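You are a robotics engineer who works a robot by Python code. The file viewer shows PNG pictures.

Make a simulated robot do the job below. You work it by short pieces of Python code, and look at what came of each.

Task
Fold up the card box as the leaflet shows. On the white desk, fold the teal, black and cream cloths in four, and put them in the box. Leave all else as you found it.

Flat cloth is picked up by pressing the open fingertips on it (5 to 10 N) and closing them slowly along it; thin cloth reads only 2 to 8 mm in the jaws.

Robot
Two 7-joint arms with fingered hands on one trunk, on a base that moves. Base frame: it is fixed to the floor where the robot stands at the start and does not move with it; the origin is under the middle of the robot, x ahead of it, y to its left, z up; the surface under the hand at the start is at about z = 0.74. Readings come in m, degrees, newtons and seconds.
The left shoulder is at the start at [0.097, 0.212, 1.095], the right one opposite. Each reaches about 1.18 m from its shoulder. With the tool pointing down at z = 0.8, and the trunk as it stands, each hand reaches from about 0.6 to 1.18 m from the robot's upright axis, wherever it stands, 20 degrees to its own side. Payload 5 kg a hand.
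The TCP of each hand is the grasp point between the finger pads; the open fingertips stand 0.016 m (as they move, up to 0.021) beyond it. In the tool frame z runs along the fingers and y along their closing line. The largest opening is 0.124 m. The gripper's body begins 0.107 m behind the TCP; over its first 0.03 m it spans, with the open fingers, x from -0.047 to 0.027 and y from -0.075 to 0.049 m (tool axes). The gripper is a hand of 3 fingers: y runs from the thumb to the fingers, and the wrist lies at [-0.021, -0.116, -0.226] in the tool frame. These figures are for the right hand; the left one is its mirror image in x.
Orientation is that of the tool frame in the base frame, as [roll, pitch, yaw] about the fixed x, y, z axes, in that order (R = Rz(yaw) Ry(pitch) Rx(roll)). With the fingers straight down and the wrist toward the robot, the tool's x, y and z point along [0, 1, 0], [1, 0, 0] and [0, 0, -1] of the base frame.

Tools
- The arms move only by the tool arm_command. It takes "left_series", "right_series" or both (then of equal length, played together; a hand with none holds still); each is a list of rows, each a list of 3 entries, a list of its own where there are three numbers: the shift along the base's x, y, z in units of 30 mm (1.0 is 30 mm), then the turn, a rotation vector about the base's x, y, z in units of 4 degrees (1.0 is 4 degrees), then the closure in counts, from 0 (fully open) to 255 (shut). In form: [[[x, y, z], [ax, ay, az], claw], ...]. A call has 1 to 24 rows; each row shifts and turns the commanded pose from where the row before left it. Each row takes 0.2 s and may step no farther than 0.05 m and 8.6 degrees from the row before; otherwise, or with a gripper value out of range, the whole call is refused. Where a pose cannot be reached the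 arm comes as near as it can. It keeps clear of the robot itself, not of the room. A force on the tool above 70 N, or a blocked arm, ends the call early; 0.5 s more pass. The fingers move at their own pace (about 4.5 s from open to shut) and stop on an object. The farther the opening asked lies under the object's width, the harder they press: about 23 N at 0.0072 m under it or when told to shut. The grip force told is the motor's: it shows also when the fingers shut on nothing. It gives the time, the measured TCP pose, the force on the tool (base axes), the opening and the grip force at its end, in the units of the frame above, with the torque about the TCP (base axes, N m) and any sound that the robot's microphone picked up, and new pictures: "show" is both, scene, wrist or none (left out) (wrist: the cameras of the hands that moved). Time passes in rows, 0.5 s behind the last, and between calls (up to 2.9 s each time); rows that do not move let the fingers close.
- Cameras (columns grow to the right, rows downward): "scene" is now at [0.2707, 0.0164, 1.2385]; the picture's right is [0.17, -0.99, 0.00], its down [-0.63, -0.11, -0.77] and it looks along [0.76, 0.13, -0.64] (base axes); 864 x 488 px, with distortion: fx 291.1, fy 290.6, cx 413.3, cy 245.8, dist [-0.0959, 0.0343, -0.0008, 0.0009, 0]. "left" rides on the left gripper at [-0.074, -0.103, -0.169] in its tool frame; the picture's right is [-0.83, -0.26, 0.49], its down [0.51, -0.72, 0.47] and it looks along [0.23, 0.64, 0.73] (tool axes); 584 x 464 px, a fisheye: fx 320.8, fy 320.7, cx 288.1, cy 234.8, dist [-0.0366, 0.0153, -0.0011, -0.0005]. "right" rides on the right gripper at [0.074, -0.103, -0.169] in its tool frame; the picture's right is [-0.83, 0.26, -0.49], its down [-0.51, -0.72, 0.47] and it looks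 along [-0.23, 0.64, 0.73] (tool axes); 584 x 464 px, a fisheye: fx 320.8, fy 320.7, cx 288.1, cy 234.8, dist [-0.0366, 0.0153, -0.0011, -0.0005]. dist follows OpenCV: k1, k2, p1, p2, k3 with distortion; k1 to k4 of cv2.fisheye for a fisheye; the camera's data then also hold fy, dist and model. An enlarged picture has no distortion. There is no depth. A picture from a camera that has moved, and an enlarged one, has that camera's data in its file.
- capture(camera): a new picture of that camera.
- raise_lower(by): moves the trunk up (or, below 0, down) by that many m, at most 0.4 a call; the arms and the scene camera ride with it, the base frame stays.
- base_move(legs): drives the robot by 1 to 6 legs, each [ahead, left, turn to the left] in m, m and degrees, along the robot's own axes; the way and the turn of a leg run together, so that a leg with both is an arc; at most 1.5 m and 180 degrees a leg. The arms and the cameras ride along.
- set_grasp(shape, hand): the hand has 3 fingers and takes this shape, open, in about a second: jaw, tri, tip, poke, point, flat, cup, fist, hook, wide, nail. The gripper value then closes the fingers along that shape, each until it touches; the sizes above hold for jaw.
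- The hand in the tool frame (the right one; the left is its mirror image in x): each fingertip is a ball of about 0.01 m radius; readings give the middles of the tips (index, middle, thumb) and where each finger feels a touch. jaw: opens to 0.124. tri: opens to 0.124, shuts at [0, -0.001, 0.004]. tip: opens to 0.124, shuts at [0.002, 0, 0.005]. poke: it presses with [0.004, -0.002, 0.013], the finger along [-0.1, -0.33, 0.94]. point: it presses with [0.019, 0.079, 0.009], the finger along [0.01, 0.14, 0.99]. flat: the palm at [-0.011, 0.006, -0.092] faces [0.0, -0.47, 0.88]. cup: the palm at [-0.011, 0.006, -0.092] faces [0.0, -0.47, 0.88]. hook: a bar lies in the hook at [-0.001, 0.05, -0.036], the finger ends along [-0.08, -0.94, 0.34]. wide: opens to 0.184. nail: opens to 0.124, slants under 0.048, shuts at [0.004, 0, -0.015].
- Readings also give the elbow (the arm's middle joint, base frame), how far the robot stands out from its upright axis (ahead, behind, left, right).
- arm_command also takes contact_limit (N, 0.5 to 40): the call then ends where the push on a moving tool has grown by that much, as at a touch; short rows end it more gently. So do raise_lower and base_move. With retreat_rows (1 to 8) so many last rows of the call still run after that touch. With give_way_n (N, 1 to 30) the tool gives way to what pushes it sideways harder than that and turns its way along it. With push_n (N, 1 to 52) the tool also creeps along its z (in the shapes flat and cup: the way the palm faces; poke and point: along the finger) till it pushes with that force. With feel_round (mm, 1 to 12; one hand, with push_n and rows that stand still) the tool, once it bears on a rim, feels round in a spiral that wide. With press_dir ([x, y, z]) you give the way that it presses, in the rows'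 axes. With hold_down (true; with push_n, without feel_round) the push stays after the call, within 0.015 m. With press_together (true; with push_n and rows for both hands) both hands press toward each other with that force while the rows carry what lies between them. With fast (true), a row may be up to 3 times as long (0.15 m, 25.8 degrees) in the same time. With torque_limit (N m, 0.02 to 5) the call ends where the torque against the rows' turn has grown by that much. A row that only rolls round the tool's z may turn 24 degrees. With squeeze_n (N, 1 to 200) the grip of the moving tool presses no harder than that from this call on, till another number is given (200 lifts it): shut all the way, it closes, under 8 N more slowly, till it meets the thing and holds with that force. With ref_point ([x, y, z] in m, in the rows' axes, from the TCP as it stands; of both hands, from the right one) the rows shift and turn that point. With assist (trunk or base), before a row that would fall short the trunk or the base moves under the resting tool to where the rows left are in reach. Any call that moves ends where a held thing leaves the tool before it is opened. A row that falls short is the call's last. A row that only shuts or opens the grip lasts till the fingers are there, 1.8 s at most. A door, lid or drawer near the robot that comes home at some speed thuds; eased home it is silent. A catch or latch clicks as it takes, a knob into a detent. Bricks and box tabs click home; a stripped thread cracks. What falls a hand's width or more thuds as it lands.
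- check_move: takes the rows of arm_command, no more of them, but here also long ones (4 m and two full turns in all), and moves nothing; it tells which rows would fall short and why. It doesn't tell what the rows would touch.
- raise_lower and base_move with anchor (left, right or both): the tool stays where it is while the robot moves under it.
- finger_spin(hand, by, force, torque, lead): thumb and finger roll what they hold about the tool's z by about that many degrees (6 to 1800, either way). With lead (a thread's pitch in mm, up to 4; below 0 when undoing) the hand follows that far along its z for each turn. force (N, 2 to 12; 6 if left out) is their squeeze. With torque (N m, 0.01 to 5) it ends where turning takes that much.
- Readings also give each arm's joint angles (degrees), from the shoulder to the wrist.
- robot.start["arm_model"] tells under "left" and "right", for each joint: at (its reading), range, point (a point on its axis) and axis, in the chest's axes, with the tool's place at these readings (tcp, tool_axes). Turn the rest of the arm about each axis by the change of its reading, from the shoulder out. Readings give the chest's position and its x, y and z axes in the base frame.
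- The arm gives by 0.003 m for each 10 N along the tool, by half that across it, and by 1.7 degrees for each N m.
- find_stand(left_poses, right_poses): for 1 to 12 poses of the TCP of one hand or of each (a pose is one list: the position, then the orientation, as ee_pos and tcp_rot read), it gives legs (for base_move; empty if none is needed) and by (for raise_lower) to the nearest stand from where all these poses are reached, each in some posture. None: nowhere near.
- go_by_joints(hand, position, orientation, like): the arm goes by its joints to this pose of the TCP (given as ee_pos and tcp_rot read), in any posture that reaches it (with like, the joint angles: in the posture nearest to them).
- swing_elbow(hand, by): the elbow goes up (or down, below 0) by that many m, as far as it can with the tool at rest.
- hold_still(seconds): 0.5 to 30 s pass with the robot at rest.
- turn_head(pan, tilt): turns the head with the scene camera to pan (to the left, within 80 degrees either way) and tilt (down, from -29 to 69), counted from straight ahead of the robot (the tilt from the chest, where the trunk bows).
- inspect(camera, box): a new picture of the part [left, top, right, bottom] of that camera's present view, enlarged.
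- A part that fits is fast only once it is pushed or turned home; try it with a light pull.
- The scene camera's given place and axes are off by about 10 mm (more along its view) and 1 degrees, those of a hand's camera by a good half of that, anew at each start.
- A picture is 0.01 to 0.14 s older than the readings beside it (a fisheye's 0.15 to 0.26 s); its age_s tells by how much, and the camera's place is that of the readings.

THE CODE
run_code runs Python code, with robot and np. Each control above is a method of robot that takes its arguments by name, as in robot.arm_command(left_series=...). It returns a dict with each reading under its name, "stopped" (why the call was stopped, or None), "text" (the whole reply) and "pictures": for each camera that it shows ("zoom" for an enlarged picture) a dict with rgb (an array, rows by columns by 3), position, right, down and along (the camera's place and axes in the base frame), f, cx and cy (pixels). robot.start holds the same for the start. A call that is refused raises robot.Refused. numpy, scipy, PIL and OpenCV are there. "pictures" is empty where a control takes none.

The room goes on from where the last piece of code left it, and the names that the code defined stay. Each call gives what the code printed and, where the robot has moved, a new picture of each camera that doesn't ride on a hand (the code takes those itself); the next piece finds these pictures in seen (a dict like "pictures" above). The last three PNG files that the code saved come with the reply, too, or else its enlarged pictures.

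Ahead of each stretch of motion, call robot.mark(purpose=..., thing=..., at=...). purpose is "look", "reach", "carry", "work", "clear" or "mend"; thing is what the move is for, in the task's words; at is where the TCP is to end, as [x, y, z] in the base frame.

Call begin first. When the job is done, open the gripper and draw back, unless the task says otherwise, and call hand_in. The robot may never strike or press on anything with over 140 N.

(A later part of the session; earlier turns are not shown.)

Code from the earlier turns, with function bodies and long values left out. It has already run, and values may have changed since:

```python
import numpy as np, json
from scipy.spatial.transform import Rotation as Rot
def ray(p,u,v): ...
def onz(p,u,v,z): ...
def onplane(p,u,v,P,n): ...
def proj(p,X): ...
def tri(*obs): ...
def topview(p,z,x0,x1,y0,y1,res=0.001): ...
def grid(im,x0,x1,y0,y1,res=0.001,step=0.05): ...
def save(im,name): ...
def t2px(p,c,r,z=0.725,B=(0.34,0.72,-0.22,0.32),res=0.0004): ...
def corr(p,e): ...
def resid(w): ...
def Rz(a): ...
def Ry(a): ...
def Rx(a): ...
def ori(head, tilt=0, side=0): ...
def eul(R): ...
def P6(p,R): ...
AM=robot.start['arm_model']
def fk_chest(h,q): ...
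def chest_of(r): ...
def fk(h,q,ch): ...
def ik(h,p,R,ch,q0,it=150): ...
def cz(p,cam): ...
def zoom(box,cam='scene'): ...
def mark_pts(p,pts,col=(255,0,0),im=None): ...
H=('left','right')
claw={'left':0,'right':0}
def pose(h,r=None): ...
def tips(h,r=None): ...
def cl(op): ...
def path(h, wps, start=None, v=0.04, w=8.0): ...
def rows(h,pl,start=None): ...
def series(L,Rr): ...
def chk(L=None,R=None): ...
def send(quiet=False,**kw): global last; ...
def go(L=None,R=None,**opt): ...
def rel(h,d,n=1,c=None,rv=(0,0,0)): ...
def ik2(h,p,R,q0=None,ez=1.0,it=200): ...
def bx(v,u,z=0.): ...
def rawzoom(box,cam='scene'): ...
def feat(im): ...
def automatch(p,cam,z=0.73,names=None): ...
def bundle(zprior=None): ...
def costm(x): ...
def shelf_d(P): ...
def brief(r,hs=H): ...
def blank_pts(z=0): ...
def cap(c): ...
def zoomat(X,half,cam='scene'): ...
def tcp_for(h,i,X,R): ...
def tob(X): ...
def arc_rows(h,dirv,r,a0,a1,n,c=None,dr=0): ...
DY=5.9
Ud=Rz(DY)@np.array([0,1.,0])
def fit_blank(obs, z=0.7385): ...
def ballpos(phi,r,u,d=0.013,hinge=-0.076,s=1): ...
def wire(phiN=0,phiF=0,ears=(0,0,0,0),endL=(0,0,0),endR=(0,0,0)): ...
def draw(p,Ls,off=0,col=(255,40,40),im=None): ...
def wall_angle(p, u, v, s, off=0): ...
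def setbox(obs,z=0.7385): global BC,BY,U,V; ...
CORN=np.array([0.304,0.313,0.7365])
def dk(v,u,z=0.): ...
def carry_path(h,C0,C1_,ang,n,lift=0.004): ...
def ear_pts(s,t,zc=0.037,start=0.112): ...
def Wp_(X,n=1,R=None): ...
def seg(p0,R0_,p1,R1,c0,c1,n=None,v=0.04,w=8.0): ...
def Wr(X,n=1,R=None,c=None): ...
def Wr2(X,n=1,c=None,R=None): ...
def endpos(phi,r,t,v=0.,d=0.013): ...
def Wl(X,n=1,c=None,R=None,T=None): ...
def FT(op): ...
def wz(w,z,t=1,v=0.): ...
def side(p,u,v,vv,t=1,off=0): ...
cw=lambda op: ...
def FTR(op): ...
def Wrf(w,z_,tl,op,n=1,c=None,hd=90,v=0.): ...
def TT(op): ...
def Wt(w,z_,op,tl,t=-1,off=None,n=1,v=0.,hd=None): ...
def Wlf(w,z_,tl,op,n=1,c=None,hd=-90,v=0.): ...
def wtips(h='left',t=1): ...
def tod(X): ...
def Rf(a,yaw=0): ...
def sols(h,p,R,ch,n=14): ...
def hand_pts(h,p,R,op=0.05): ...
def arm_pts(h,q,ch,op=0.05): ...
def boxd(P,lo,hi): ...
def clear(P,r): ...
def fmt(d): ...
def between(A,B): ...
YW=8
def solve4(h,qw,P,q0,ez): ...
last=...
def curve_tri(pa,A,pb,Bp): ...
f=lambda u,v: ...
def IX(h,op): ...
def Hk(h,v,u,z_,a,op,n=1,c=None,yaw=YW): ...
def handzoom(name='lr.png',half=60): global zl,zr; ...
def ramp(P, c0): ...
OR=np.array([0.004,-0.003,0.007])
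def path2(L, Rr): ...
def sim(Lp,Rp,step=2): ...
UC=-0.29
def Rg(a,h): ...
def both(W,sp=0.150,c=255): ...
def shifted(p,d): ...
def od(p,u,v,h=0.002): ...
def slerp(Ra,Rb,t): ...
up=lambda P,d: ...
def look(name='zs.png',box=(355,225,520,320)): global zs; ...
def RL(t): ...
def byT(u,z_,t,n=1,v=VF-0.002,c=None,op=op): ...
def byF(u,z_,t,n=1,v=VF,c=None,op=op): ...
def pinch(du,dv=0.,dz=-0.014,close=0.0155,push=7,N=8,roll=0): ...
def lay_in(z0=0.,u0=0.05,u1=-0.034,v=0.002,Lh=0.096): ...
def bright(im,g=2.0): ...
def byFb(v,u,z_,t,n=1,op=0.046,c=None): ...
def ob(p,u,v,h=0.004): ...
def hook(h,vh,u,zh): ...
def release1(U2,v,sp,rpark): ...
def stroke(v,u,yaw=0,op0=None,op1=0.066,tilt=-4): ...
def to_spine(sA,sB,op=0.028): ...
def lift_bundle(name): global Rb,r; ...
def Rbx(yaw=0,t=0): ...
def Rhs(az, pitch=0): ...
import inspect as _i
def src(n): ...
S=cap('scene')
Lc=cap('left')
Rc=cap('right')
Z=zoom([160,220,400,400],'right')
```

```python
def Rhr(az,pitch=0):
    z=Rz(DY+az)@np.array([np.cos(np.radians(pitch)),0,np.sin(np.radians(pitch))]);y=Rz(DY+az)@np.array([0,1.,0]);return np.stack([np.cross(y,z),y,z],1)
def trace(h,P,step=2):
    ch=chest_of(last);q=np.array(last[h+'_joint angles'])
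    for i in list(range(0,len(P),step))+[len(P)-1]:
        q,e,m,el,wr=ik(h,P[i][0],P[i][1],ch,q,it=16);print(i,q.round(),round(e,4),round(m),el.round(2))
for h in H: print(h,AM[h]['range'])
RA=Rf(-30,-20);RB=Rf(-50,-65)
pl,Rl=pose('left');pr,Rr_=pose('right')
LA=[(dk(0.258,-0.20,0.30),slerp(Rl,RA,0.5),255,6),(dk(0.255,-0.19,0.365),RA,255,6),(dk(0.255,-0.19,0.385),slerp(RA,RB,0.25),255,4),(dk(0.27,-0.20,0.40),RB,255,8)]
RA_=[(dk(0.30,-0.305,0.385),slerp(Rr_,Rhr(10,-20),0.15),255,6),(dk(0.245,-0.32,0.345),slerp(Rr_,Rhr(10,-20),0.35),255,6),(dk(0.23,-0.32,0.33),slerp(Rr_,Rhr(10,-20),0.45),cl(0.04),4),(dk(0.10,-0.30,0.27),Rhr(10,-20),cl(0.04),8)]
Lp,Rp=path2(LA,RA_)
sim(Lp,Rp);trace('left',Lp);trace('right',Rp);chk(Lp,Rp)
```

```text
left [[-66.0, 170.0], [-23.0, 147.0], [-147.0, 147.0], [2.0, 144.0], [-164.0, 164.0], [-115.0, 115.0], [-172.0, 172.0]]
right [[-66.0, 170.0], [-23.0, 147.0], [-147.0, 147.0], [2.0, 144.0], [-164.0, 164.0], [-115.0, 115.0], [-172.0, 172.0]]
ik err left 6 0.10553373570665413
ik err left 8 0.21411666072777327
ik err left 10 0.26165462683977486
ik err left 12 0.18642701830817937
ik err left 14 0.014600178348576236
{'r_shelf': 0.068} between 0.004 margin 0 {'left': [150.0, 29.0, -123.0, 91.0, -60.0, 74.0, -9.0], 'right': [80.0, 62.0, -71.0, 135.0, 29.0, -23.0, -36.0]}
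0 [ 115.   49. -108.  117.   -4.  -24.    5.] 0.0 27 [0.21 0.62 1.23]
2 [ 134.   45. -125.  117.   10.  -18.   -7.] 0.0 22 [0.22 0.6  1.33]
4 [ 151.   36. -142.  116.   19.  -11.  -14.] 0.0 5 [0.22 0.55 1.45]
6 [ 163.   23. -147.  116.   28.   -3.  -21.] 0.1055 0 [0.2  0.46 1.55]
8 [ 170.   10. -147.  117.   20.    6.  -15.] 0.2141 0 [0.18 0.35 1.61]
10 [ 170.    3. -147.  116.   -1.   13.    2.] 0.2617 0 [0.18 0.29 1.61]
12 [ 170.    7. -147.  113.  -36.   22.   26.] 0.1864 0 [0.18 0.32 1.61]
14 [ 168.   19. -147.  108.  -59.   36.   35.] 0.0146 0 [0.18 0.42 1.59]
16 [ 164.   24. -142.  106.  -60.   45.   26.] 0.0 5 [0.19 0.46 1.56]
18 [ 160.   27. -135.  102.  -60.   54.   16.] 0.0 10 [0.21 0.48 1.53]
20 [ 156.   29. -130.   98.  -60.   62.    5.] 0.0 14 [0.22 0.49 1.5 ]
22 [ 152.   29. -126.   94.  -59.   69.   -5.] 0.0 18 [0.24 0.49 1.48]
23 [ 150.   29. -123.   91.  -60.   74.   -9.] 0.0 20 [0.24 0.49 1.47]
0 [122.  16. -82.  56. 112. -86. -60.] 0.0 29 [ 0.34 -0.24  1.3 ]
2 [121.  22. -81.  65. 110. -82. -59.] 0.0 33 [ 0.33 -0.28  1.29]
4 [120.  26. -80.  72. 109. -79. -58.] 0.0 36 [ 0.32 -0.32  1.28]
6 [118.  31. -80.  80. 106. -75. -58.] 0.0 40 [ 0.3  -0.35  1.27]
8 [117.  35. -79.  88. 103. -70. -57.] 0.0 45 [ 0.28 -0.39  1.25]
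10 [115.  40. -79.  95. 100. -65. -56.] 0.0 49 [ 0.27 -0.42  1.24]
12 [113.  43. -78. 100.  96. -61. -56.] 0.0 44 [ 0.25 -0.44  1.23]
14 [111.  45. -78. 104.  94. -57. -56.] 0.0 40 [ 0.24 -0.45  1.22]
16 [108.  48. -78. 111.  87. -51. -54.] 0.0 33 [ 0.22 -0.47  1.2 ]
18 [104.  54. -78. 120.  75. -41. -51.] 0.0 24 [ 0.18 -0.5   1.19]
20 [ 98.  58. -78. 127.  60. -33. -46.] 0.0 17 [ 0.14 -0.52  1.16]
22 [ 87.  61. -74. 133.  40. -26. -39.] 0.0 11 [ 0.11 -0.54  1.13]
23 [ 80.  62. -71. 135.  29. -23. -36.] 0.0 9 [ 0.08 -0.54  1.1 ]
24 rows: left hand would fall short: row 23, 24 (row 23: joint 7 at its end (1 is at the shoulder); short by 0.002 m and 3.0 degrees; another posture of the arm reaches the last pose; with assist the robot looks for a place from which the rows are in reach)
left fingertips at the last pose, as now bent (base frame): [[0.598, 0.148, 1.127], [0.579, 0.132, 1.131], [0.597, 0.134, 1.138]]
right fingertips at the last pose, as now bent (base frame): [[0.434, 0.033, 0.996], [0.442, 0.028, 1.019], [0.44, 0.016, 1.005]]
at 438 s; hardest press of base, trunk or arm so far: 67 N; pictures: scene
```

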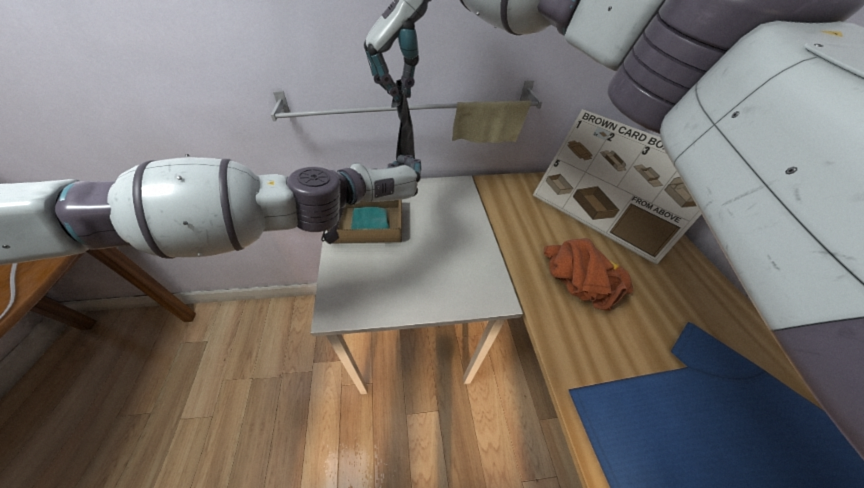

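```python
R1=ori(DY-110,10);R2=ori(DY-140,0);RB=Rf(-70,-48)
LA=[(dk(0.235,-0.225,0.32),slerp(Rl,R1,0.5),255,5),(dk(0.215,-0.205,0.385),R1,255,5),(dk(0.22,-0.195,0.40),R2,255,4),(dk(0.25,-0.16,0.41),ori(DY-185,-8),255,6),(dk(0.29,-0.12,0.42),RB,255,6)]
RG=Rhr(35,-25)
RA_=[(dk(0.34,-0.265,0.40),Rr_,255,5),(dk(0.335,-0.28,0.385),Rr_,255,5),(dk(0.32,-0.31,0.385),slerp(Rr_,RG,0.1),cl(0.04),4),(dk(0.24,-0.34,0.35),slerp(Rr_,RG,0.55),cl(0.04),6),(dk(0.16,-0.25,0.28),RG,cl(0.04),6)]
Lp,Rp=path2(LA,RA_)
sim(Lp,Rp);trace('left',Lp);trace('right',Rp);chk(Lp,Rp)
```

```text
ik err left 4 0.03990358783843688
ik err left 6 0.041207365863408486
{} between 0.049 margin 0 {'left': [146.0, 25.0, -119.0, 77.0, -60.0, 99.0, 1.0], 'right': [81.0, 50.0, -61.0, 115.0, 108.0, -37.0, -114.0]}
0 [ 116.   49. -107.  117.    2.  -23.   10.] 0.0 27 [0.21 0.62 1.23]
2 [ 139.   44. -126.  115.   30.  -11.    8.] 0.0 21 [0.22 0.6  1.36]
4 [ 159.   29. -147.  109.   41.   12.   22.] 0.0399 0 [0.21 0.5  1.51]
6 [ 160.   27. -147.  100.   14.   31.   60.] 0.0412 0 [0.21 0.48 1.53]
8 [ 157.   26. -147.   90.    7.   50.   75.] 0.0021 0 [0.23 0.47 1.51]
10 [ 154.   23. -145.   82.    4.   66.   78.] 0.0 2 [0.25 0.45 1.5 ]
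12 [ 152.   20. -141.   76.   -5.   76.   73.] 0.0 6 [0.26 0.43 1.49]
14 [ 150.   19. -136.   72.  -14.   86.   65.] 0.0 11 [0.27 0.42 1.48]
16 [ 148.   18. -132.   69.  -22.   93.   55.] 0.0 15 [0.28 0.41 1.46]
18 [ 146.   18. -128.   68.  -31.   99.   44.] 0.0 16 [0.29 0.4  1.46]
20 [ 146.   19. -126.   69.  -40.  102.   32.] 0.0 13 [0.29 0.41 1.45]
22 [ 146.   21. -123.   72.  -48.  101.   20.] 0.0 14 [0.28 0.43 1.45]
24 [ 146.   24. -121.   75.  -56.  100.    7.] 0.0 15 [0.27 0.45 1.45]
25 [ 146.   25. -119.   77.  -60.   99.    1.] 0.0 16 [0.27 0.46 1.45]
0 [123.  13. -82.  51. 113. -88. -61.] 0.0 27 [ 0.34 -0.21  1.3 ]
2 [122.  14. -82.  52. 112. -88. -61.] 0.0 27 [ 0.34 -0.22  1.3 ]
4 [122.  15. -81.  53. 112. -88. -61.] 0.0 27 [ 0.34 -0.23  1.29]
6 [121.  16. -81.  54. 111. -88. -61.] 0.0 27 [ 0.34 -0.23  1.29]
8 [121.  17. -81.  55. 111. -88. -61.] 0.0 27 [ 0.34 -0.24  1.28]
10 [120.  19. -80.  59. 111. -87. -61.] 0.0 28 [ 0.34 -0.26  1.28]
12 [119.  23. -79.  64. 110. -84. -62.] 0.0 31 [ 0.33 -0.29  1.27]
14 [117.  29. -76.  73. 109. -79. -65.] 0.0 36 [ 0.31 -0.34  1.25]
16 [112.  36. -73.  85. 108. -72. -70.] 0.0 43 [ 0.28 -0.39  1.23]
18 [107.  43. -70.  95. 107. -64. -77.] 0.0 49 [ 0.24 -0.44  1.2 ]
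20 [101.  48. -67. 103. 107. -56. -86.] 0.0 41 [ 0.21 -0.47  1.16]
22 [ 94.  50. -65. 109. 106. -47. -95.] 0.0 35 [ 0.19 -0.48  1.13]
24 [  86.   50.  -62.  114.  107.  -40. -107.] 0.0 30 [ 0.17 -0.49  1.09]
25 [  81.   50.  -61.  115.  108.  -37. -114.] 0.0 29 [ 0.15 -0.49  1.07]
26 rows: every row is in reach
left fingertips at the last pose, as now bent (base frame): [[0.606, 0.233, 1.148], [0.593, 0.212, 1.151], [0.612, 0.217, 1.154]]
right fingertips at the last pose, as now bent (base frame): [[0.485, 0.087, 1.006], [0.495, 0.087, 1.029], [0.498, 0.075, 1.015]]
at 438 s; hardest press of base, trunk or arm so far: 67 N; pictures: scene
```

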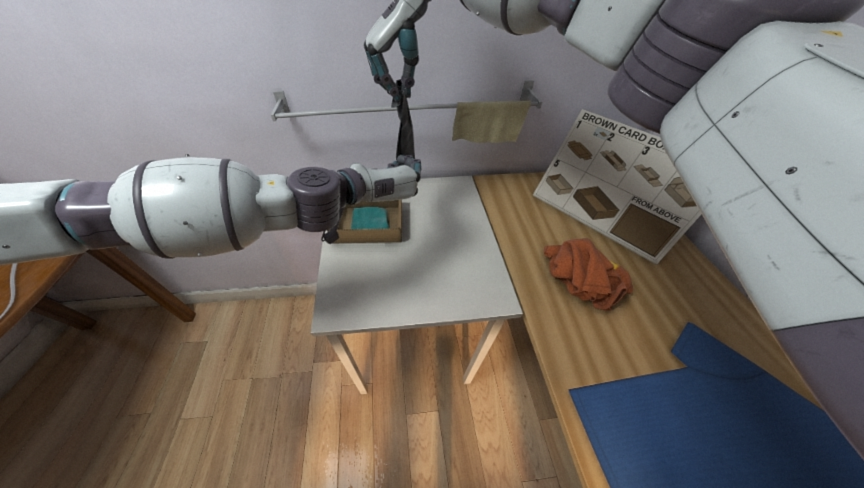

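```python
robot.mark(purpose='mend',thing='black cloth',at=list(LA[2][0]))
r=go(Lp[:14],Rp[:14])
r=go(Lp[14:20],Rp[14:20]) if not r['stopped'] else r
S=cap('scene');Lc=cap('left');Rc=cap('right')
Z=zoom([260,30,520,260]);save(bright(Z['rgb'],1.8),'z1.png');save(bright(Lc['rgb'],1.6),'l.png');save(bright(Rc['rgb'],1.6),'r.png')
```

```text
t 442.1 stopped: None
left [0.5431, 0.1417, 1.1374] [-179.8, 0.3, -43.9] F [0.1, -0.1, 0.0] op 0.0 g 14.5 elb [0.279, 0.457, 1.4377] q [144.7, 24.5, -124.5, 74.2, -22.1, 83.7, 78.5]
right [0.654, 0.0371, 1.1215] [-172.4, 6.1, -166.0] F [-0.1, -0.5, 0.2] op 0.0376 g 0.1 elb [0.322, -0.3061, 1.2768] q [120.0, 24.8, -80.6, 66.2, 111.7, -82.2, -63.4]
t 444.5 stopped: None
left [0.5694, 0.1794, 1.1456] [-172.0, -0.2, -88.7] F [0.1, -0.1, -0.1] op 0.0 g 15.1 elb [0.294, 0.4151, 1.4379] q [143.7, 19.3, -121.9, 68.5, -38.9, 102.7, 41.0]
right [0.5775, 0.0004, 1.0863] [-179.8, 35.1, -153.4] F [-0.3, -0.3, -0.1] op 0.0376 g 0.0 elb [0.2241, -0.463, 1.1971] q [107.0, 46.7, -71.9, 98.6, 109.9, -59.1, -82.8]
at 445 s; hardest press of base, trunk or arm so far: 67 N; pictures: scene, z1.png, l.png, r.png
```

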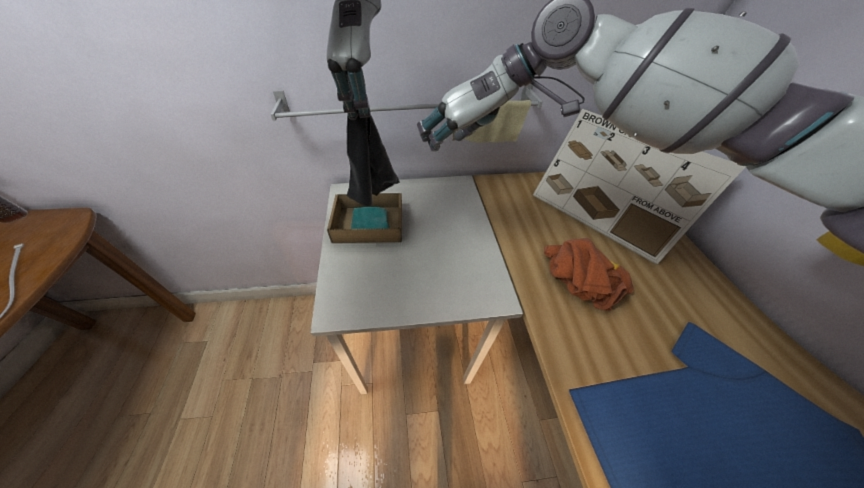

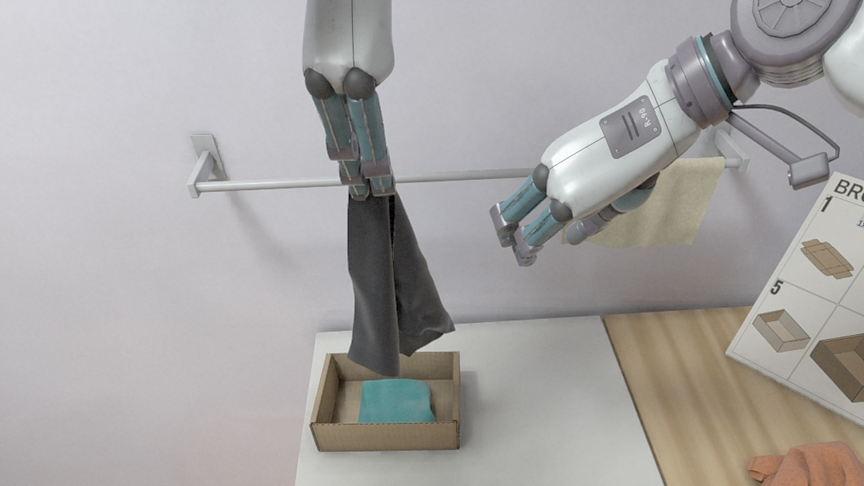

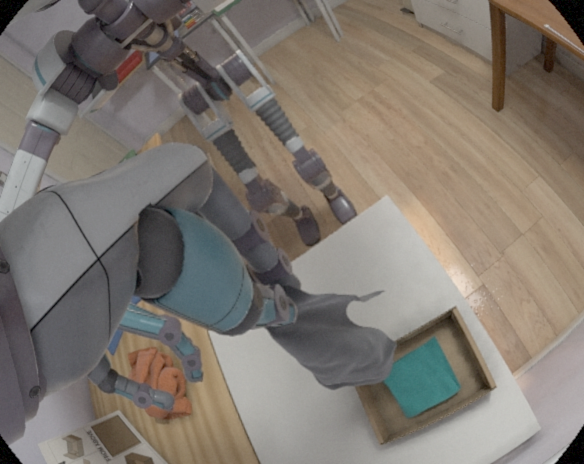

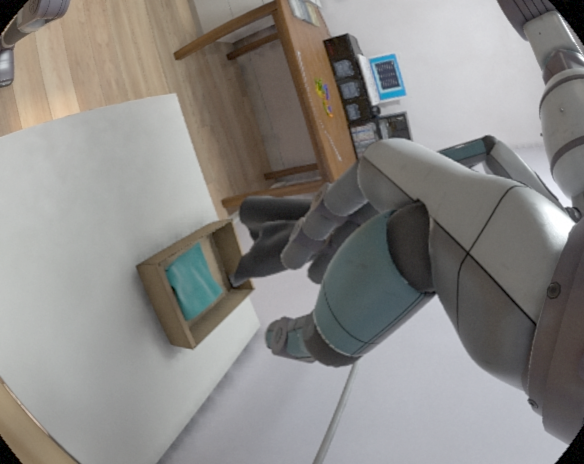

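```python
ZS=zoom([290,100,450,212]);save(bright(ZS['rgb'],2.4),'z1.png')
ZL=zoom([250,260,410,410],'left');save(bright(ZL['rgb'],1.8),'z2.png')
ZR=zoom([210,170,340,300],'right');save(bright(ZR['rgb'],2.0),'z3.png')
```

```text
at 448 s; hardest press of base, trunk or arm so far: 67 N; pictures: z1.png, z2.png, z3.png
```

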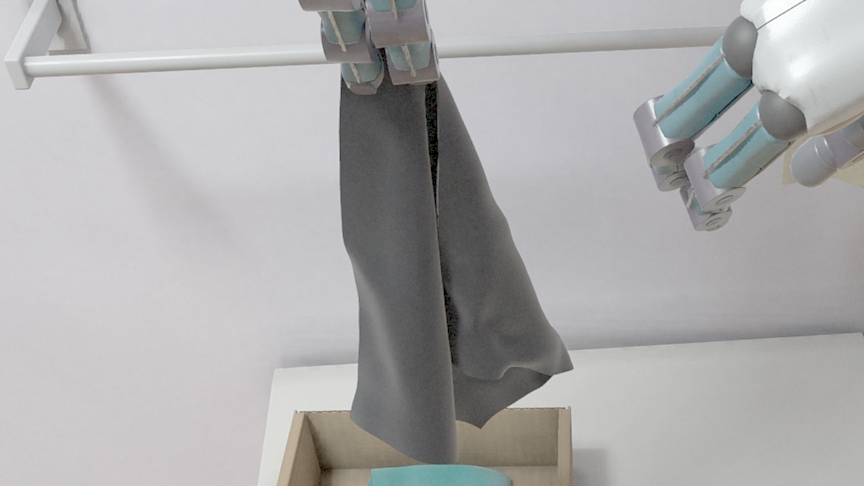

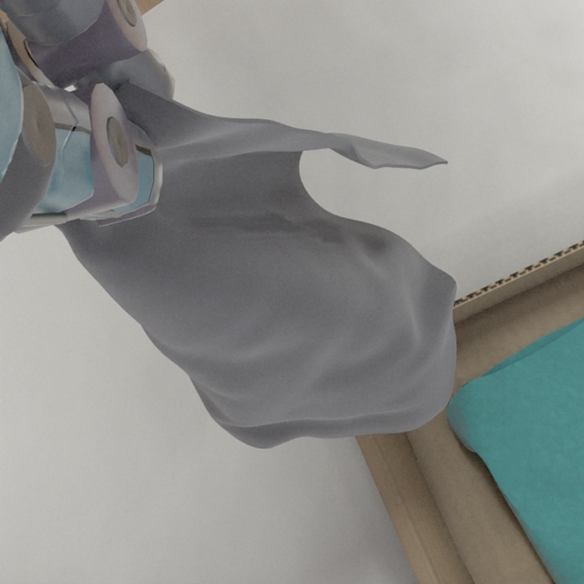

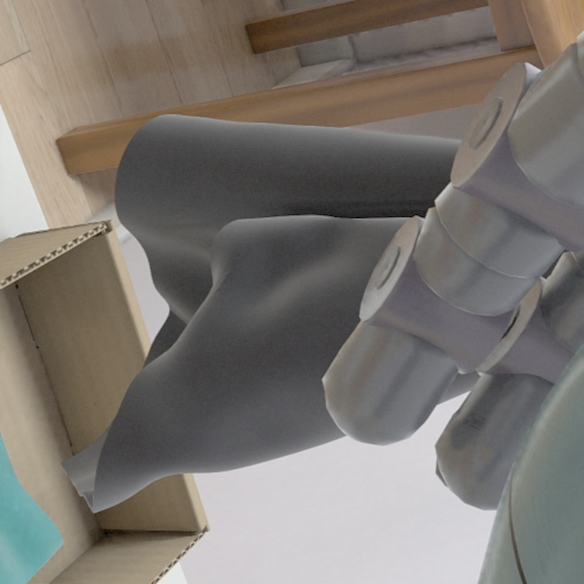

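```python
ZRs=shifted(ZR,OR)
pl,Rl=pose('left');print(tod(pl))
def T(name,*obs):
    X,e=tri(*obs);print(name,tod(X).round(4),e,'dist',round(np.linalg.norm(X-pl),3),'proj',[proj(p,X)[0].round().tolist() for p in (ZS,ZL,ZRs)]);return X
T('L1',(ZS,352,415),(ZL,447,162))
T('A SR',(ZS,573,368),(ZRs,95,512))
T('A SR2',(ZS,573,368),(ZRs,220,235))
T('A SL',(ZS,573,368),(ZL,265,447))
T('B SR',(ZS,480,428),(ZRs,63,465))
T('B SR2',(ZS,480,428),(ZRs,95,512))
T('B SL',(ZS,480,428),(ZL,455,285))
T('B SL2',(ZS,480,428),(ZL,452,400))
T('C',(ZS,455,463),(ZL,300,160),(ZRs,150,120))
T('D',(ZS,500,375),(ZRs,220,235))
print(tod(ZS['position']),tod(ZL['position']),tod(ZRs['position']))
```

```text
[ 0.2503 -0.1602  0.4091]
L1 [ 0.2444 -0.1131  0.2067] [0.002, 0.002] dist 0.208 proj [[349.0, 416.0], [443.0, 166.0], [280.0, 174.0]]
A SR [ 0.2892 -0.2435  0.1981] [0.0016, 0.0016] dist 0.23 proj [[572.0, 365.0], [219.0, 447.0], [89.0, 510.0]]
A SR2 [ 0.215  -0.2387  0.2595] [0.005, 0.005] dist 0.173 proj [[569.0, 359.0], [81.0, 245.0], [200.0, 228.0]]
A SL [ 0.2967 -0.2378  0.1871] [0.0072, 0.0072] dist 0.24 proj [[562.0, 373.0], [250.0, 459.0], [79.0, 522.0]]
B SR [ 0.3114 -0.1829  0.1351] [0.0, 0.0] dist 0.282 proj [[480.0, 428.0], [421.0, 427.0], [63.0, 465.0]]
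B SR2 [ 0.3291 -0.1798  0.1295] [0.0076, 0.0076] dist 0.291 proj [[476.0, 417.0], [455.0, 467.0], [74.0, 505.0]]
B SL [ 0.2778 -0.1614  0.1588] [0.0234, 0.0234] dist 0.252 proj [[443.0, 436.0], [409.0, 320.0], [121.0, 341.0]]
B SL2 [ 0.3097 -0.1748  0.134 ] [0.0083, 0.0083] dist 0.282 proj [[468.0, 432.0], [436.0, 413.0], [73.0, 448.0]]
C [ 0.2086 -0.166   0.1987] [0.0064, 0.005, 0.0038] dist 0.215 proj [[443.0, 463.0], [288.0, 160.0], [142.0, 131.0]]
D [ 0.2312 -0.2014  0.2385] [0.0005, 0.0005] dist 0.176 proj [[500.0, 376.0], [204.0, 241.0], [222.0, 236.0]]
[-0.3015 -0.2154  0.6524] [ 0.3404 -0.089   0.5953] [ 0.1255 -0.4909  0.4421]
at 448 s; hardest press of base, trunk or arm so far: 67 N; pictures: none, as the robot has not moved
```

```python
curve_tri(ZS,[(352,415),(380,433),(410,450),(440,462)],ZL,[(447,162),(420,168),(370,167),(335,150),(302,152),(300,180)])
print('edge');curve_tri(ZS,[(358,380),(358,320),(352,270),(343,240),(340,150)],ZL,[(447,162),(400,146),(335,134),(270,121),(200,114),(150,92)])
RB=ori(DY-48,-8)
LA=[(dk(0.28,-0.14,0.425),ori(DY-117,-8),255,9),(dk(0.305,-0.125,0.43),RB,255,9)]
RG=Rhr(10,-18);pr,Rr_=pose('right')
RA_=[(dk(0.185,-0.29,0.30),slerp(Rr_,RG,0.6),cl(0.036),9),(dk(0.20,-0.185,0.25),RG,cl(0.034),9)]
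Lp,Rp=path2(LA,RA_)
sim(Lp,Rp);trace('left',Lp,3);trace('right',Rp,3);chk(Lp,Rp)
```

```text
(352, 415) [435. 165.] [ 0.2431 -0.1153  0.2081] [0.0001, 0.0001]
   (380, 433) [391. 167.] [ 0.2337 -0.1306  0.2016] [0.0001, 0.0001]
   (410, 450) [330. 150.] [ 0.2159 -0.1479  0.2031] [0.0, 0.0]
   (440, 462) [301. 168.] [ 0.2132 -0.1636  0.1952] [0.0001, 0.0001]
edge
   (358, 380) [386. 143.] [ 0.2355 -0.124   0.2382] [0.0, 0.0]
   (358, 320) [349. 137.] [ 0.2381 -0.1297  0.2748] [0.0002, 0.0002]
   (352, 270) [326. 132.] [ 0.2419 -0.1314  0.3023] [0.0001, 0.0001]
   (343, 240) [330. 133.] [ 0.2475 -0.1286  0.316 ] [0.0002, 0.0002]
   (340, 150) [265. 120.] [ 0.2511 -0.1349  0.3614] [0.0002, 0.0002]
{} between 0.103 margin 3 {'left': [160.0, 31.0, -139.0, 87.0, -46.0, 44.0, 169.0], 'right': [77.0, 40.0, -66.0, 120.0, 29.0, -30.0, -45.0]}
0 [ 143.   20. -121.   68.  -37.  101.   48.] 0.0 14 [0.29 0.42 1.43]
3 [ 144.   23. -122.   67.  -32.   94.   66.] 0.0 21 [0.29 0.44 1.43]
6 [ 145.   26. -124.   69.  -30.   84.   84.] 0.0 23 [0.27 0.47 1.44]
9 [ 148.   29. -126.   73.  -29.   73.  103.] 0.0 21 [0.25 0.49 1.45]
12 [ 153.   31. -131.   79.  -31.   60.  124.] 0.0 16 [0.23 0.51 1.47]
15 [ 158.   30. -139.   84.  -34.   48.  147.] 0.0 8 [0.21 0.5  1.51]
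17 [ 163.   27. -146.   87.  -37.   41.  164.] 0.0 1 [0.2  0.49 1.54]
0 [106.  48. -72. 101. 108. -56. -82.] 0.0 43 [ 0.22 -0.47  1.19]
3 [102.  51. -72. 110.  99. -46. -78.] 0.0 34 [ 0.2  -0.49  1.17]
6 [ 99.  53. -74. 116.  87. -36. -72.] 0.0 28 [ 0.18 -0.5   1.16]
9 [ 96.  53. -75. 121.  69. -30. -61.] 0.0 23 [ 0.17 -0.5   1.14]
12 [ 90.  49. -73. 121.  52. -29. -51.] 0.0 23 [ 0.18 -0.48  1.1 ]
15 [ 82.  44. -69. 121.  37. -30. -46.] 0.0 23 [ 0.18 -0.45  1.05]
17 [ 77.  40. -67. 120.  28. -30. -44.] 0.0 24 [ 0.18 -0.42  1.01]
18 rows: every row is in reach
left fingertips at the last pose, as now bent (base frame): [[0.619, 0.209, 1.16], [0.633, 0.23, 1.161], [0.615, 0.227, 1.164]]
right fingertips at the last pose, as now bent (base frame): [[0.517, 0.179, 0.978], [0.524, 0.181, 1.0], [0.535, 0.121, 0.986]]
at 448 s; hardest press of base, trunk or arm so far: 67 N; pictures: scene
```

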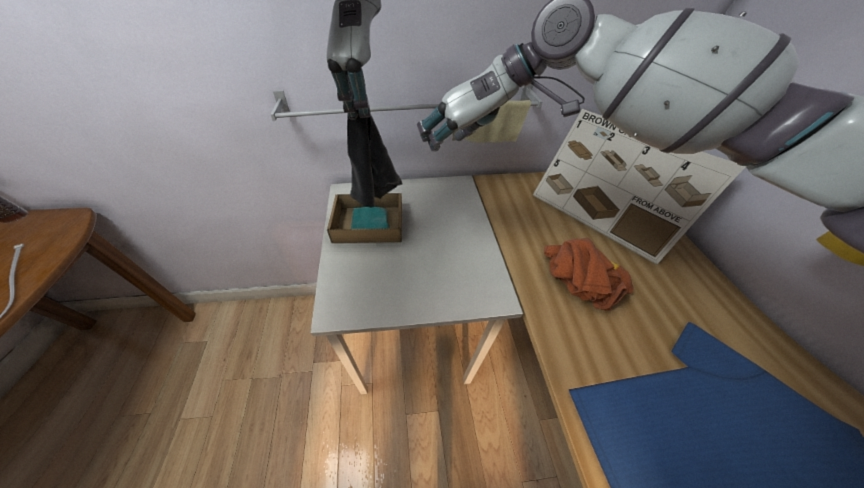

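```python
RB=ori(DY-57,-8)
LA=[(dk(0.29,-0.14,0.418),ori(DY-121,-8),255,8),(dk(0.32,-0.125,0.42),RB,255,8),(dk(0.32,-0.125,0.42),RB,255,3)]
RG=Rhr(3,-14)
RA_=[(dk(0.19,-0.29,0.305),slerp(Rr_,RG,0.5),cl(0.036),8),(dk(0.19,-0.195,0.26),slerp(Rr_,RG,0.9),cl(0.034),8),(dk(0.22,-0.168,0.25)+OR,RG,cl(0.034),3)]
Lp,Rp=path2(LA,RA_)
sim(Lp,Rp);chk(Lp,Rp)
robot.mark(purpose='mend',thing='black cloth',at=list(RA_[-1][0]))
r=go(Lp,Rp)
S=cap('scene');Lc=cap('left');Rc=cap('right')
X=dk(0.289,-0.158,0.225)
ZS=zoomat(X,55);ZL=zoomat(X,75,'left');ZR=zoomat(X+OR,110,'right')
save(bright(ZS['rgb'],2.2),'z1.png');save(bright(ZL['rgb'],1.8),'z2.png');save(bright(ZR['rgb'],1.8),'z3.png')
```

```text
{} between 0.103 margin 12 {'left': [154.0, 32.0, -133.0, 82.0, -45.0, 49.0, 158.0], 'right': [75.0, 35.0, -65.0, 119.0, 12.0, -35.0, -35.0]}
19 rows: every row is in reach
left fingertips at the last pose, as now bent (base frame): [[0.632, 0.212, 1.15], [0.649, 0.23, 1.15], [0.63, 0.229, 1.153]]
right fingertips at the last pose, as now bent (base frame): [[0.543, 0.196, 0.986], [0.549, 0.196, 1.008], [0.554, 0.135, 0.993]]
t 452.0 stopped: None
left [0.6343, 0.2218, 1.157] [-172.1, 0.2, 38.5] F [0.1, 0.3, -0.2] op 0.0 g 14.4 elb [0.226, 0.5291, 1.4639] q [151.3, 33.9, -128.3, 82.1, -49.0, 51.2, 159.6]
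right [0.5453, 0.1662, 0.9944] [179.6, 75.9, -171.5] F [-0.3, -0.4, 0.1] op 0.0336 g 0.1 elb [0.1899, -0.3839, 0.9832] q [74.6, 34.8, -64.7, 118.4, 12.7, -35.4, -35.3]
at 452 s; hardest press of base, trunk or arm so far: 67 N; pictures: scene, z1.png, z2.png, z3.png
```

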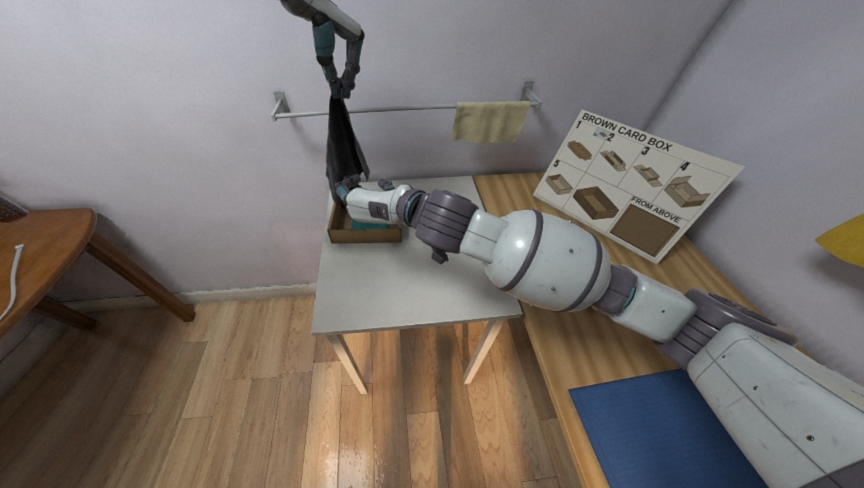

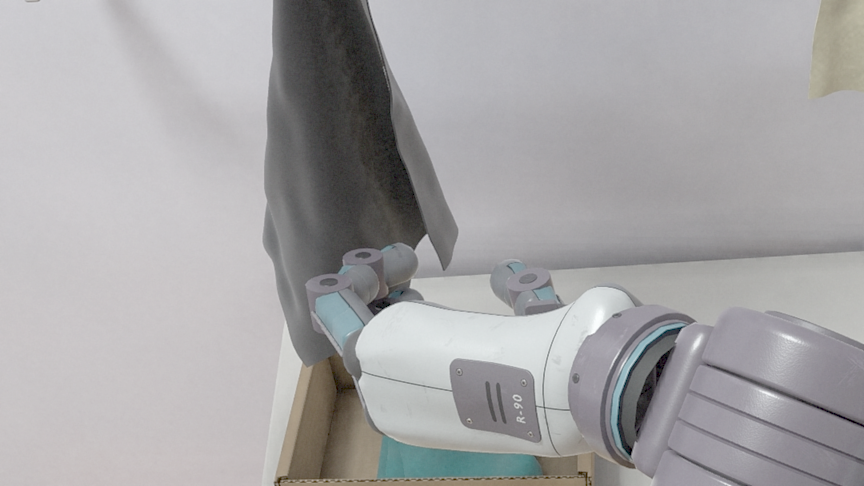

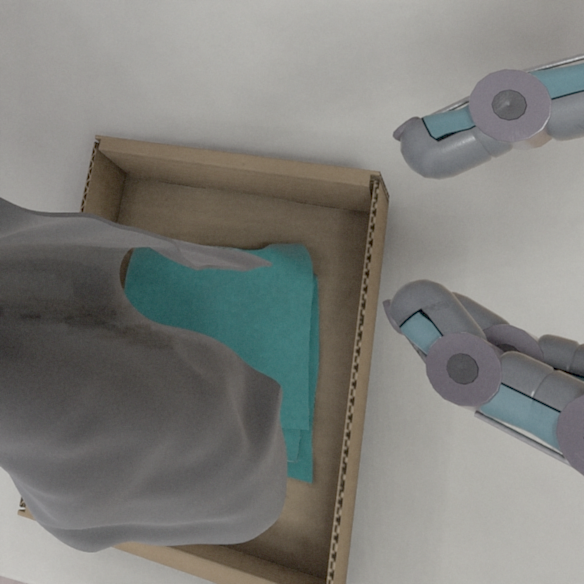

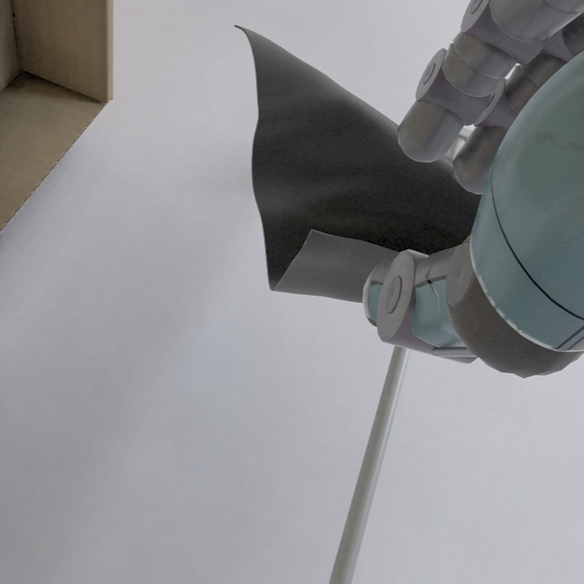

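```python
ZRs=shifted(ZR,OR)
for nm,obs in (('all',[(ZS,444,270),(ZL,271,264),(ZRs,312,229)]),('SL',[(ZS,444,270),(ZL,271,264)]),('SR',[(ZS,444,270),(ZRs,312,229)]),('LR',[(ZL,271,264),(ZRs,312,229)])):
    X,e=tri(*obs);print(nm,tod(X).round(4),e)
print('told tips',[tod(t).round(4) for t in tips('right')])
for nm,obs in (('mid',[(ZS,397,263),(ZL,420,310),(ZRs,476,168)]),('thumb',[(ZS,511,280),(ZL,432,150),(ZRs,390,297)])):
    X,e=tri(*obs);print(nm,tod(X).round(4),e)
print('hem');curve_tri(ZRs,[(300,250),(285,272),(272,288)],ZL,[(271,264),(240,270),(195,269),(160,254),(135,249),(125,280)])
print('edge');curve_tri(ZRs,[(340,234),(380,243),(410,250)],ZL,[(271,264),(235,249),(180,238),(130,228),(80,212),(0,198)])
curve_tri(ZS,[(435,245),(422,215),(410,180),(395,140)],ZL,[(271,264),(235,249),(180,238),(130,228),(80,212),(0,198)])
```

```text
all [ 0.283  -0.1567  0.2184] [0.0011, 0.0005, 0.0006]
SL [ 0.2832 -0.157   0.2184] [0.0008, 0.0008]
SR [ 0.2824 -0.1572  0.2187] [0.0008, 0.0008]
LR [ 0.283  -0.1562  0.2183] [0.0001, 0.0001]
told tips [array([ 0.2262, -0.1436,  0.2485]), array([ 0.2322, -0.1437,  0.2709]), array([ 0.2304, -0.1986,  0.2571])]
mid [ 0.2302 -0.1398  0.2636] [0.0005, 0.0006, 0.0006]
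thumb [ 0.2294 -0.1958  0.2482] [0.0018, 0.0012, 0.0008]
hem
   (300, 250) [192. 268.] [ 0.3122 -0.1517  0.2167] [0.0, 0.0]
   (285, 272) [156. 253.] [ 0.3276 -0.1561  0.2142] [0.0, 0.0]
   (272, 288) [135. 249.] [ 0.3381 -0.1587  0.2111] [0.0016, 0.0016]
edge
   (340, 234) [271. 264.] [ 0.281  -0.1546  0.229 ] [0.0001, 0.0001]
   (380, 243) [266. 262.] [ 0.2798 -0.1526  0.2447] [0.0, 0.0]
   (410, 250) [261. 260.] [ 0.2792 -0.1511  0.2566] [0.0001, 0.0001]
   (435, 245) [261. 260.] [ 0.2834 -0.1547  0.2359] [0.0001, 0.0001]
   (422, 215) [261. 260.] [ 0.2787 -0.1508  0.2591] [0.0, 0.0]
   (410, 180) [253. 256.] [ 0.2765 -0.1478  0.2826] [0.0, 0.0]
   (395, 140) [248. 254.] [ 0.2726 -0.144   0.3087] [0.0, 0.0]
at 452 s; hardest press of base, trunk or arm so far: 67 N; pictures: none, as the robot has not moved
```

```python
RG=Rhr(3,-12)
P=path('right',[(dk(0.262,-0.158,0.244)+OR,RG,cl(0.03),3),(dk(0.293,-0.154,0.2405)+OR,RG,cl(0.026),3),(dk(0.294,-0.152,0.2405)+OR,RG,255,4),(dk(0.294,-0.152,0.2405)+OR,RG,255,3)])
robot.mark(purpose='mend',thing='black cloth',at=list(P[-1][0]))
r=go(None,P,squeeze_n=15)
X=dk(0.295,-0.152,0.24)
ZS=zoomat(X,45);ZL=zoomat(X,65,'left');ZR=zoomat(X+OR,100,'right')
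save(bright(ZS['rgb'],2.2),'z1.png');save(bright(ZL['rgb'],1.8),'z2.png');save(bright(ZR['rgb'],1.8),'z3.png')
print(r['right_fingertips'])
```

```text
t 456.9 stopped: None
right [0.6152, 0.1882, 0.9842] [-180.0, 78.3, -171.2] F [-0.4, 0.0, 0.4] op 0.0 g 15.0 elb [0.2168, -0.349, 0.986] q [77.4, 30.0, -65.8, 106.9, 12.8, -28.4, -37.5]
   left_mean force : [0.39, -0.04, -0.51]
   right_mean force : [-0.3, -0.05, 0.38]
[[0.0085, 0.0026, 0.005], [-0.014, 0.0027, 0.0048], [-0.0002, -0.0116, 0.0041]]
at 457 s; hardest press of base, trunk or arm so far: 67 N; pictures: scene, z1.png, z2.png, z3.png
```

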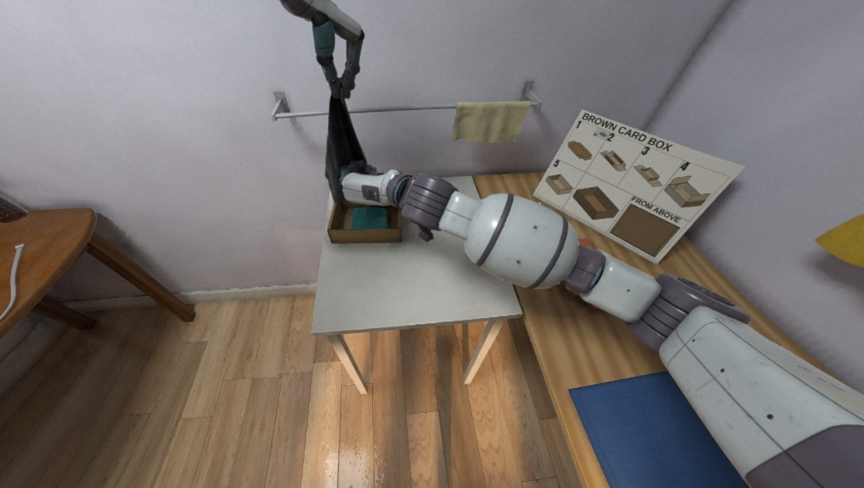

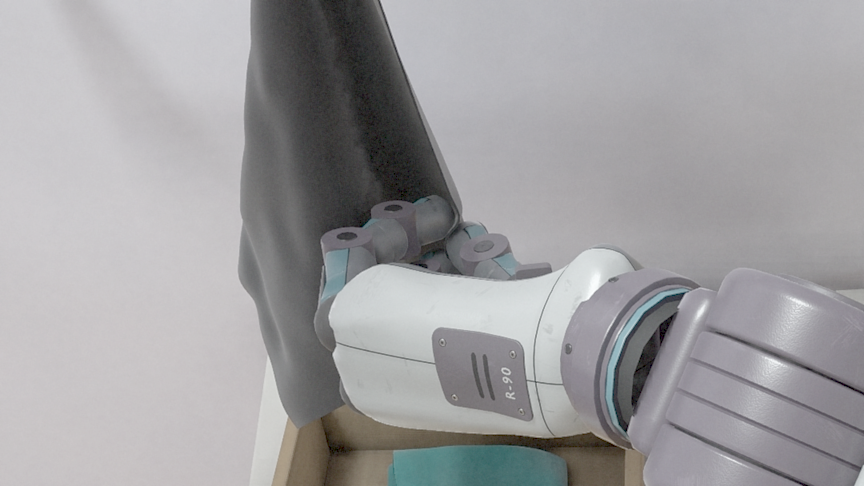

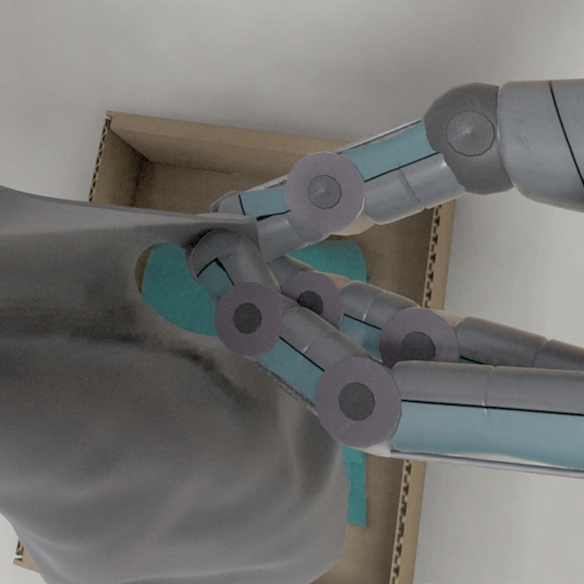

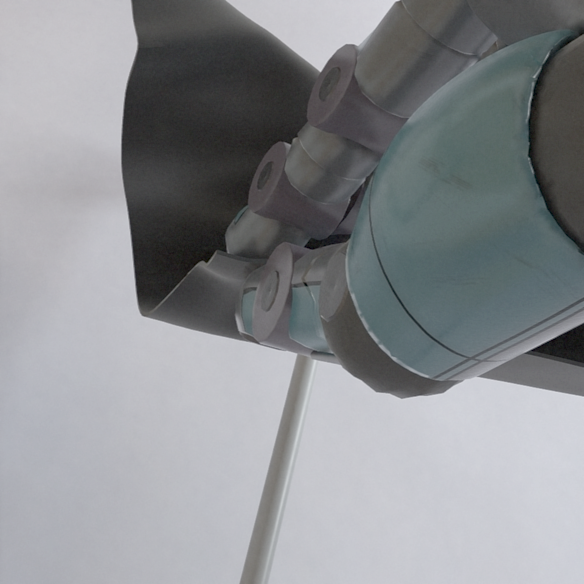

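```python
def Rle(t,b,psi=0): return Rot.from_rotvec(Ud*np.radians(b)).as_matrix()@ori(DY-90+psi,t)
pl,Rl=pose('left');pr,Rr_=pose('right')
RLf=Rle(30,30,8);RRf=Rg(-39,'right');UM=UC+0.007;SP=0.172
print(np.round([tod(CORN+RLf[:,k]) for k in range(3)],2))
def pair(c,ang,sp,f,n,dv=0):
    d=np.array([dv,np.sin(np.radians(ang)),np.cos(np.radians(ang))]);d=d/np.linalg.norm(d)*sp/2;c=np.array(c)
    return (dk(*(c+d)),slerp(Rl,RLf,f),255,n),(dk(*(c-d))+OR,slerp(Rr_,RRf,f),255,n)
W=[pair((0.27,-0.175,0.335),35,0.176,0.3,5,0.1),pair((0.22,-0.225,0.33),64,0.174,0.62,5,0.05),pair((0.16,-0.27,0.305),86,SP,0.9,5),pair((0.095,UM,0.26),90,SP,1,4),pair((0.07,UM,0.228),90,SP,1,3)]
Lp,Rp=path2([w[0] for w in W],[w[1] for w in W])
sim(Lp,Rp);trace('left',Lp,3);trace('right',Rp,3);chk(Lp,Rp)
```

```text
[[ 0.86  0.14 -0.5 ]
 [ 0.35 -0.86  0.37]
 [-0.37 -0.5  -0.78]]
{} between 0.113 margin 13 {'left': [112.0, 57.0, -104.0, 110.0, -28.0, 33.0, 130.0], 'right': [128.0, 51.0, -109.0, 131.0, 77.0, -66.0, -104.0]}
0 [ 150.   36. -126.   83.  -49.   51.  159.] 0.0 13 [0.22 0.54 1.45]
3 [ 146.   41. -121.   86.  -45.   51.  155.] 0.0 17 [0.21 0.58 1.42]
6 [ 141.   46. -117.   90.  -41.   50.  151.] 0.0 21 [0.2  0.61 1.38]
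9 [ 135.   49. -112.   93.  -36.   47.  146.] 0.0 26 [0.2  0.63 1.34]
12 [ 128.   52. -109.   98.  -31.   44.  141.] 0.0 31 [0.19 0.64 1.3 ]
15 [ 121.   54. -106.  102.  -27.   40.  135.] 0.0 37 [0.18 0.65 1.26]
18 [ 116.   56. -105.  108.  -26.   36.  131.] 0.0 36 [0.17 0.66 1.23]
21 [ 113.   57. -105.  110.  -27.   33.  129.] 0.0 34 [0.16 0.67 1.22]
21 [ 113.   57. -105.  110.  -27.   33.  129.] 0.0 34 [0.16 0.67 1.22]
0 [ 83.  33. -71. 108.  19. -29. -40.] 0.0 36 [ 0.23 -0.37  1.03]
3 [101.  41. -87. 111.  40. -28. -53.] 0.0 33 [ 0.25 -0.42  1.15]
6 [ 119.   44. -102.  114.   65.  -30.  -74.] 0.0 30 [ 0.24 -0.45  1.25]
9 [ 129.   46. -108.  115.   83.  -39.  -95.] 0.0 29 [ 0.22 -0.46  1.31]
12 [ 134.   47. -110.  117.   88.  -51. -105.] 0.0 27 [ 0.21 -0.46  1.34]
15 [ 136.   48. -111.  121.   88.  -60. -109.] 0.0 23 [ 0.2  -0.47  1.35]
18 [ 135.   49. -113.  128.   83.  -64. -107.] 0.0 16 [ 0.2  -0.48  1.34]
21 [ 131.   50. -113.  131.   77.  -64. -103.] 0.0 13 [ 0.2  -0.49  1.32]
21 [ 130.   51. -112.  131.   77.  -64. -104.] 0.0 13 [ 0.2  -0.49  1.31]
22 rows: every row is in reach
left fingertips at the last pose, as now bent (base frame): [[0.389, 0.113, 0.967], [0.408, 0.123, 0.953], [0.391, 0.128, 0.958]]
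right fingertips at the last pose, as now bent (base frame): [[0.419, -0.058, 0.964], [0.416, -0.034, 0.967], [0.426, -0.05, 0.977]]
at 457 s; hardest press of base, trunk or arm so far: 67 N; pictures: scene
```

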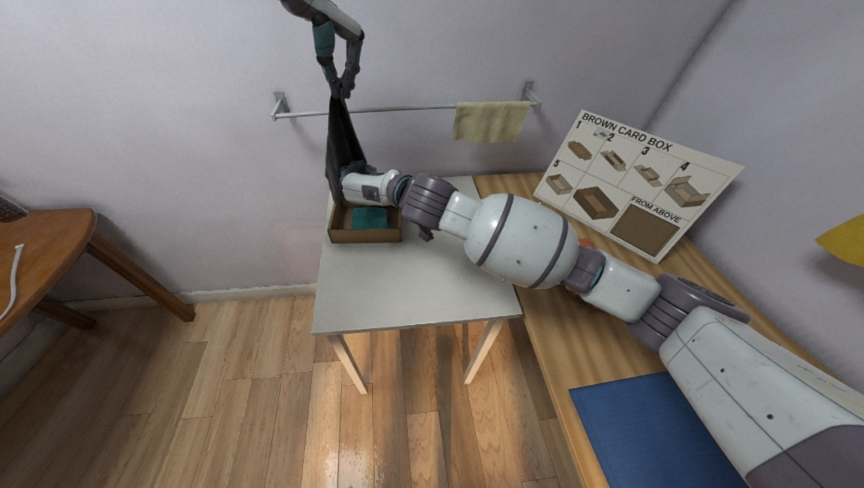

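```python
robot.mark(purpose='carry',thing='black cloth',at=list(W[-1][0][0]))
r=go(Lp,Rp)
X=dk(0.09,UC,0.12)
ZS=zoomat(X,85);Lc=cap('left');Rc=cap('right')
save(bright(ZS['rgb'],2.0),'z1.png');save(bright(Lc['rgb'],1.6),'l.png');save(bright(Rc['rgb'],1.6),'r.png')
```

```text
t 461.9 stopped: None
left [0.3941, 0.1245, 0.9655] [154.6, 29.6, 15.1] F [-0.5, 0.3, 0.0] op 0.0 g 15.2 elb [0.1641, 0.667, 1.2269] q [115.4, 56.8, -108.0, 110.7, -24.7, 32.5, 127.1]
right [0.416, -0.05, 0.9701] [-129.1, 7.7, -83.0] F [-0.6, 0.0, -0.2] op 0.0 g 15.2 elb [0.1989, -0.4801, 1.333] q [134.5, 49.3, -116.5, 130.9, 78.2, -61.8, -102.4]
at 462 s; hardest press of base, trunk or arm so far: 67 N; pictures: scene, z1.png, l.png, r.png
```

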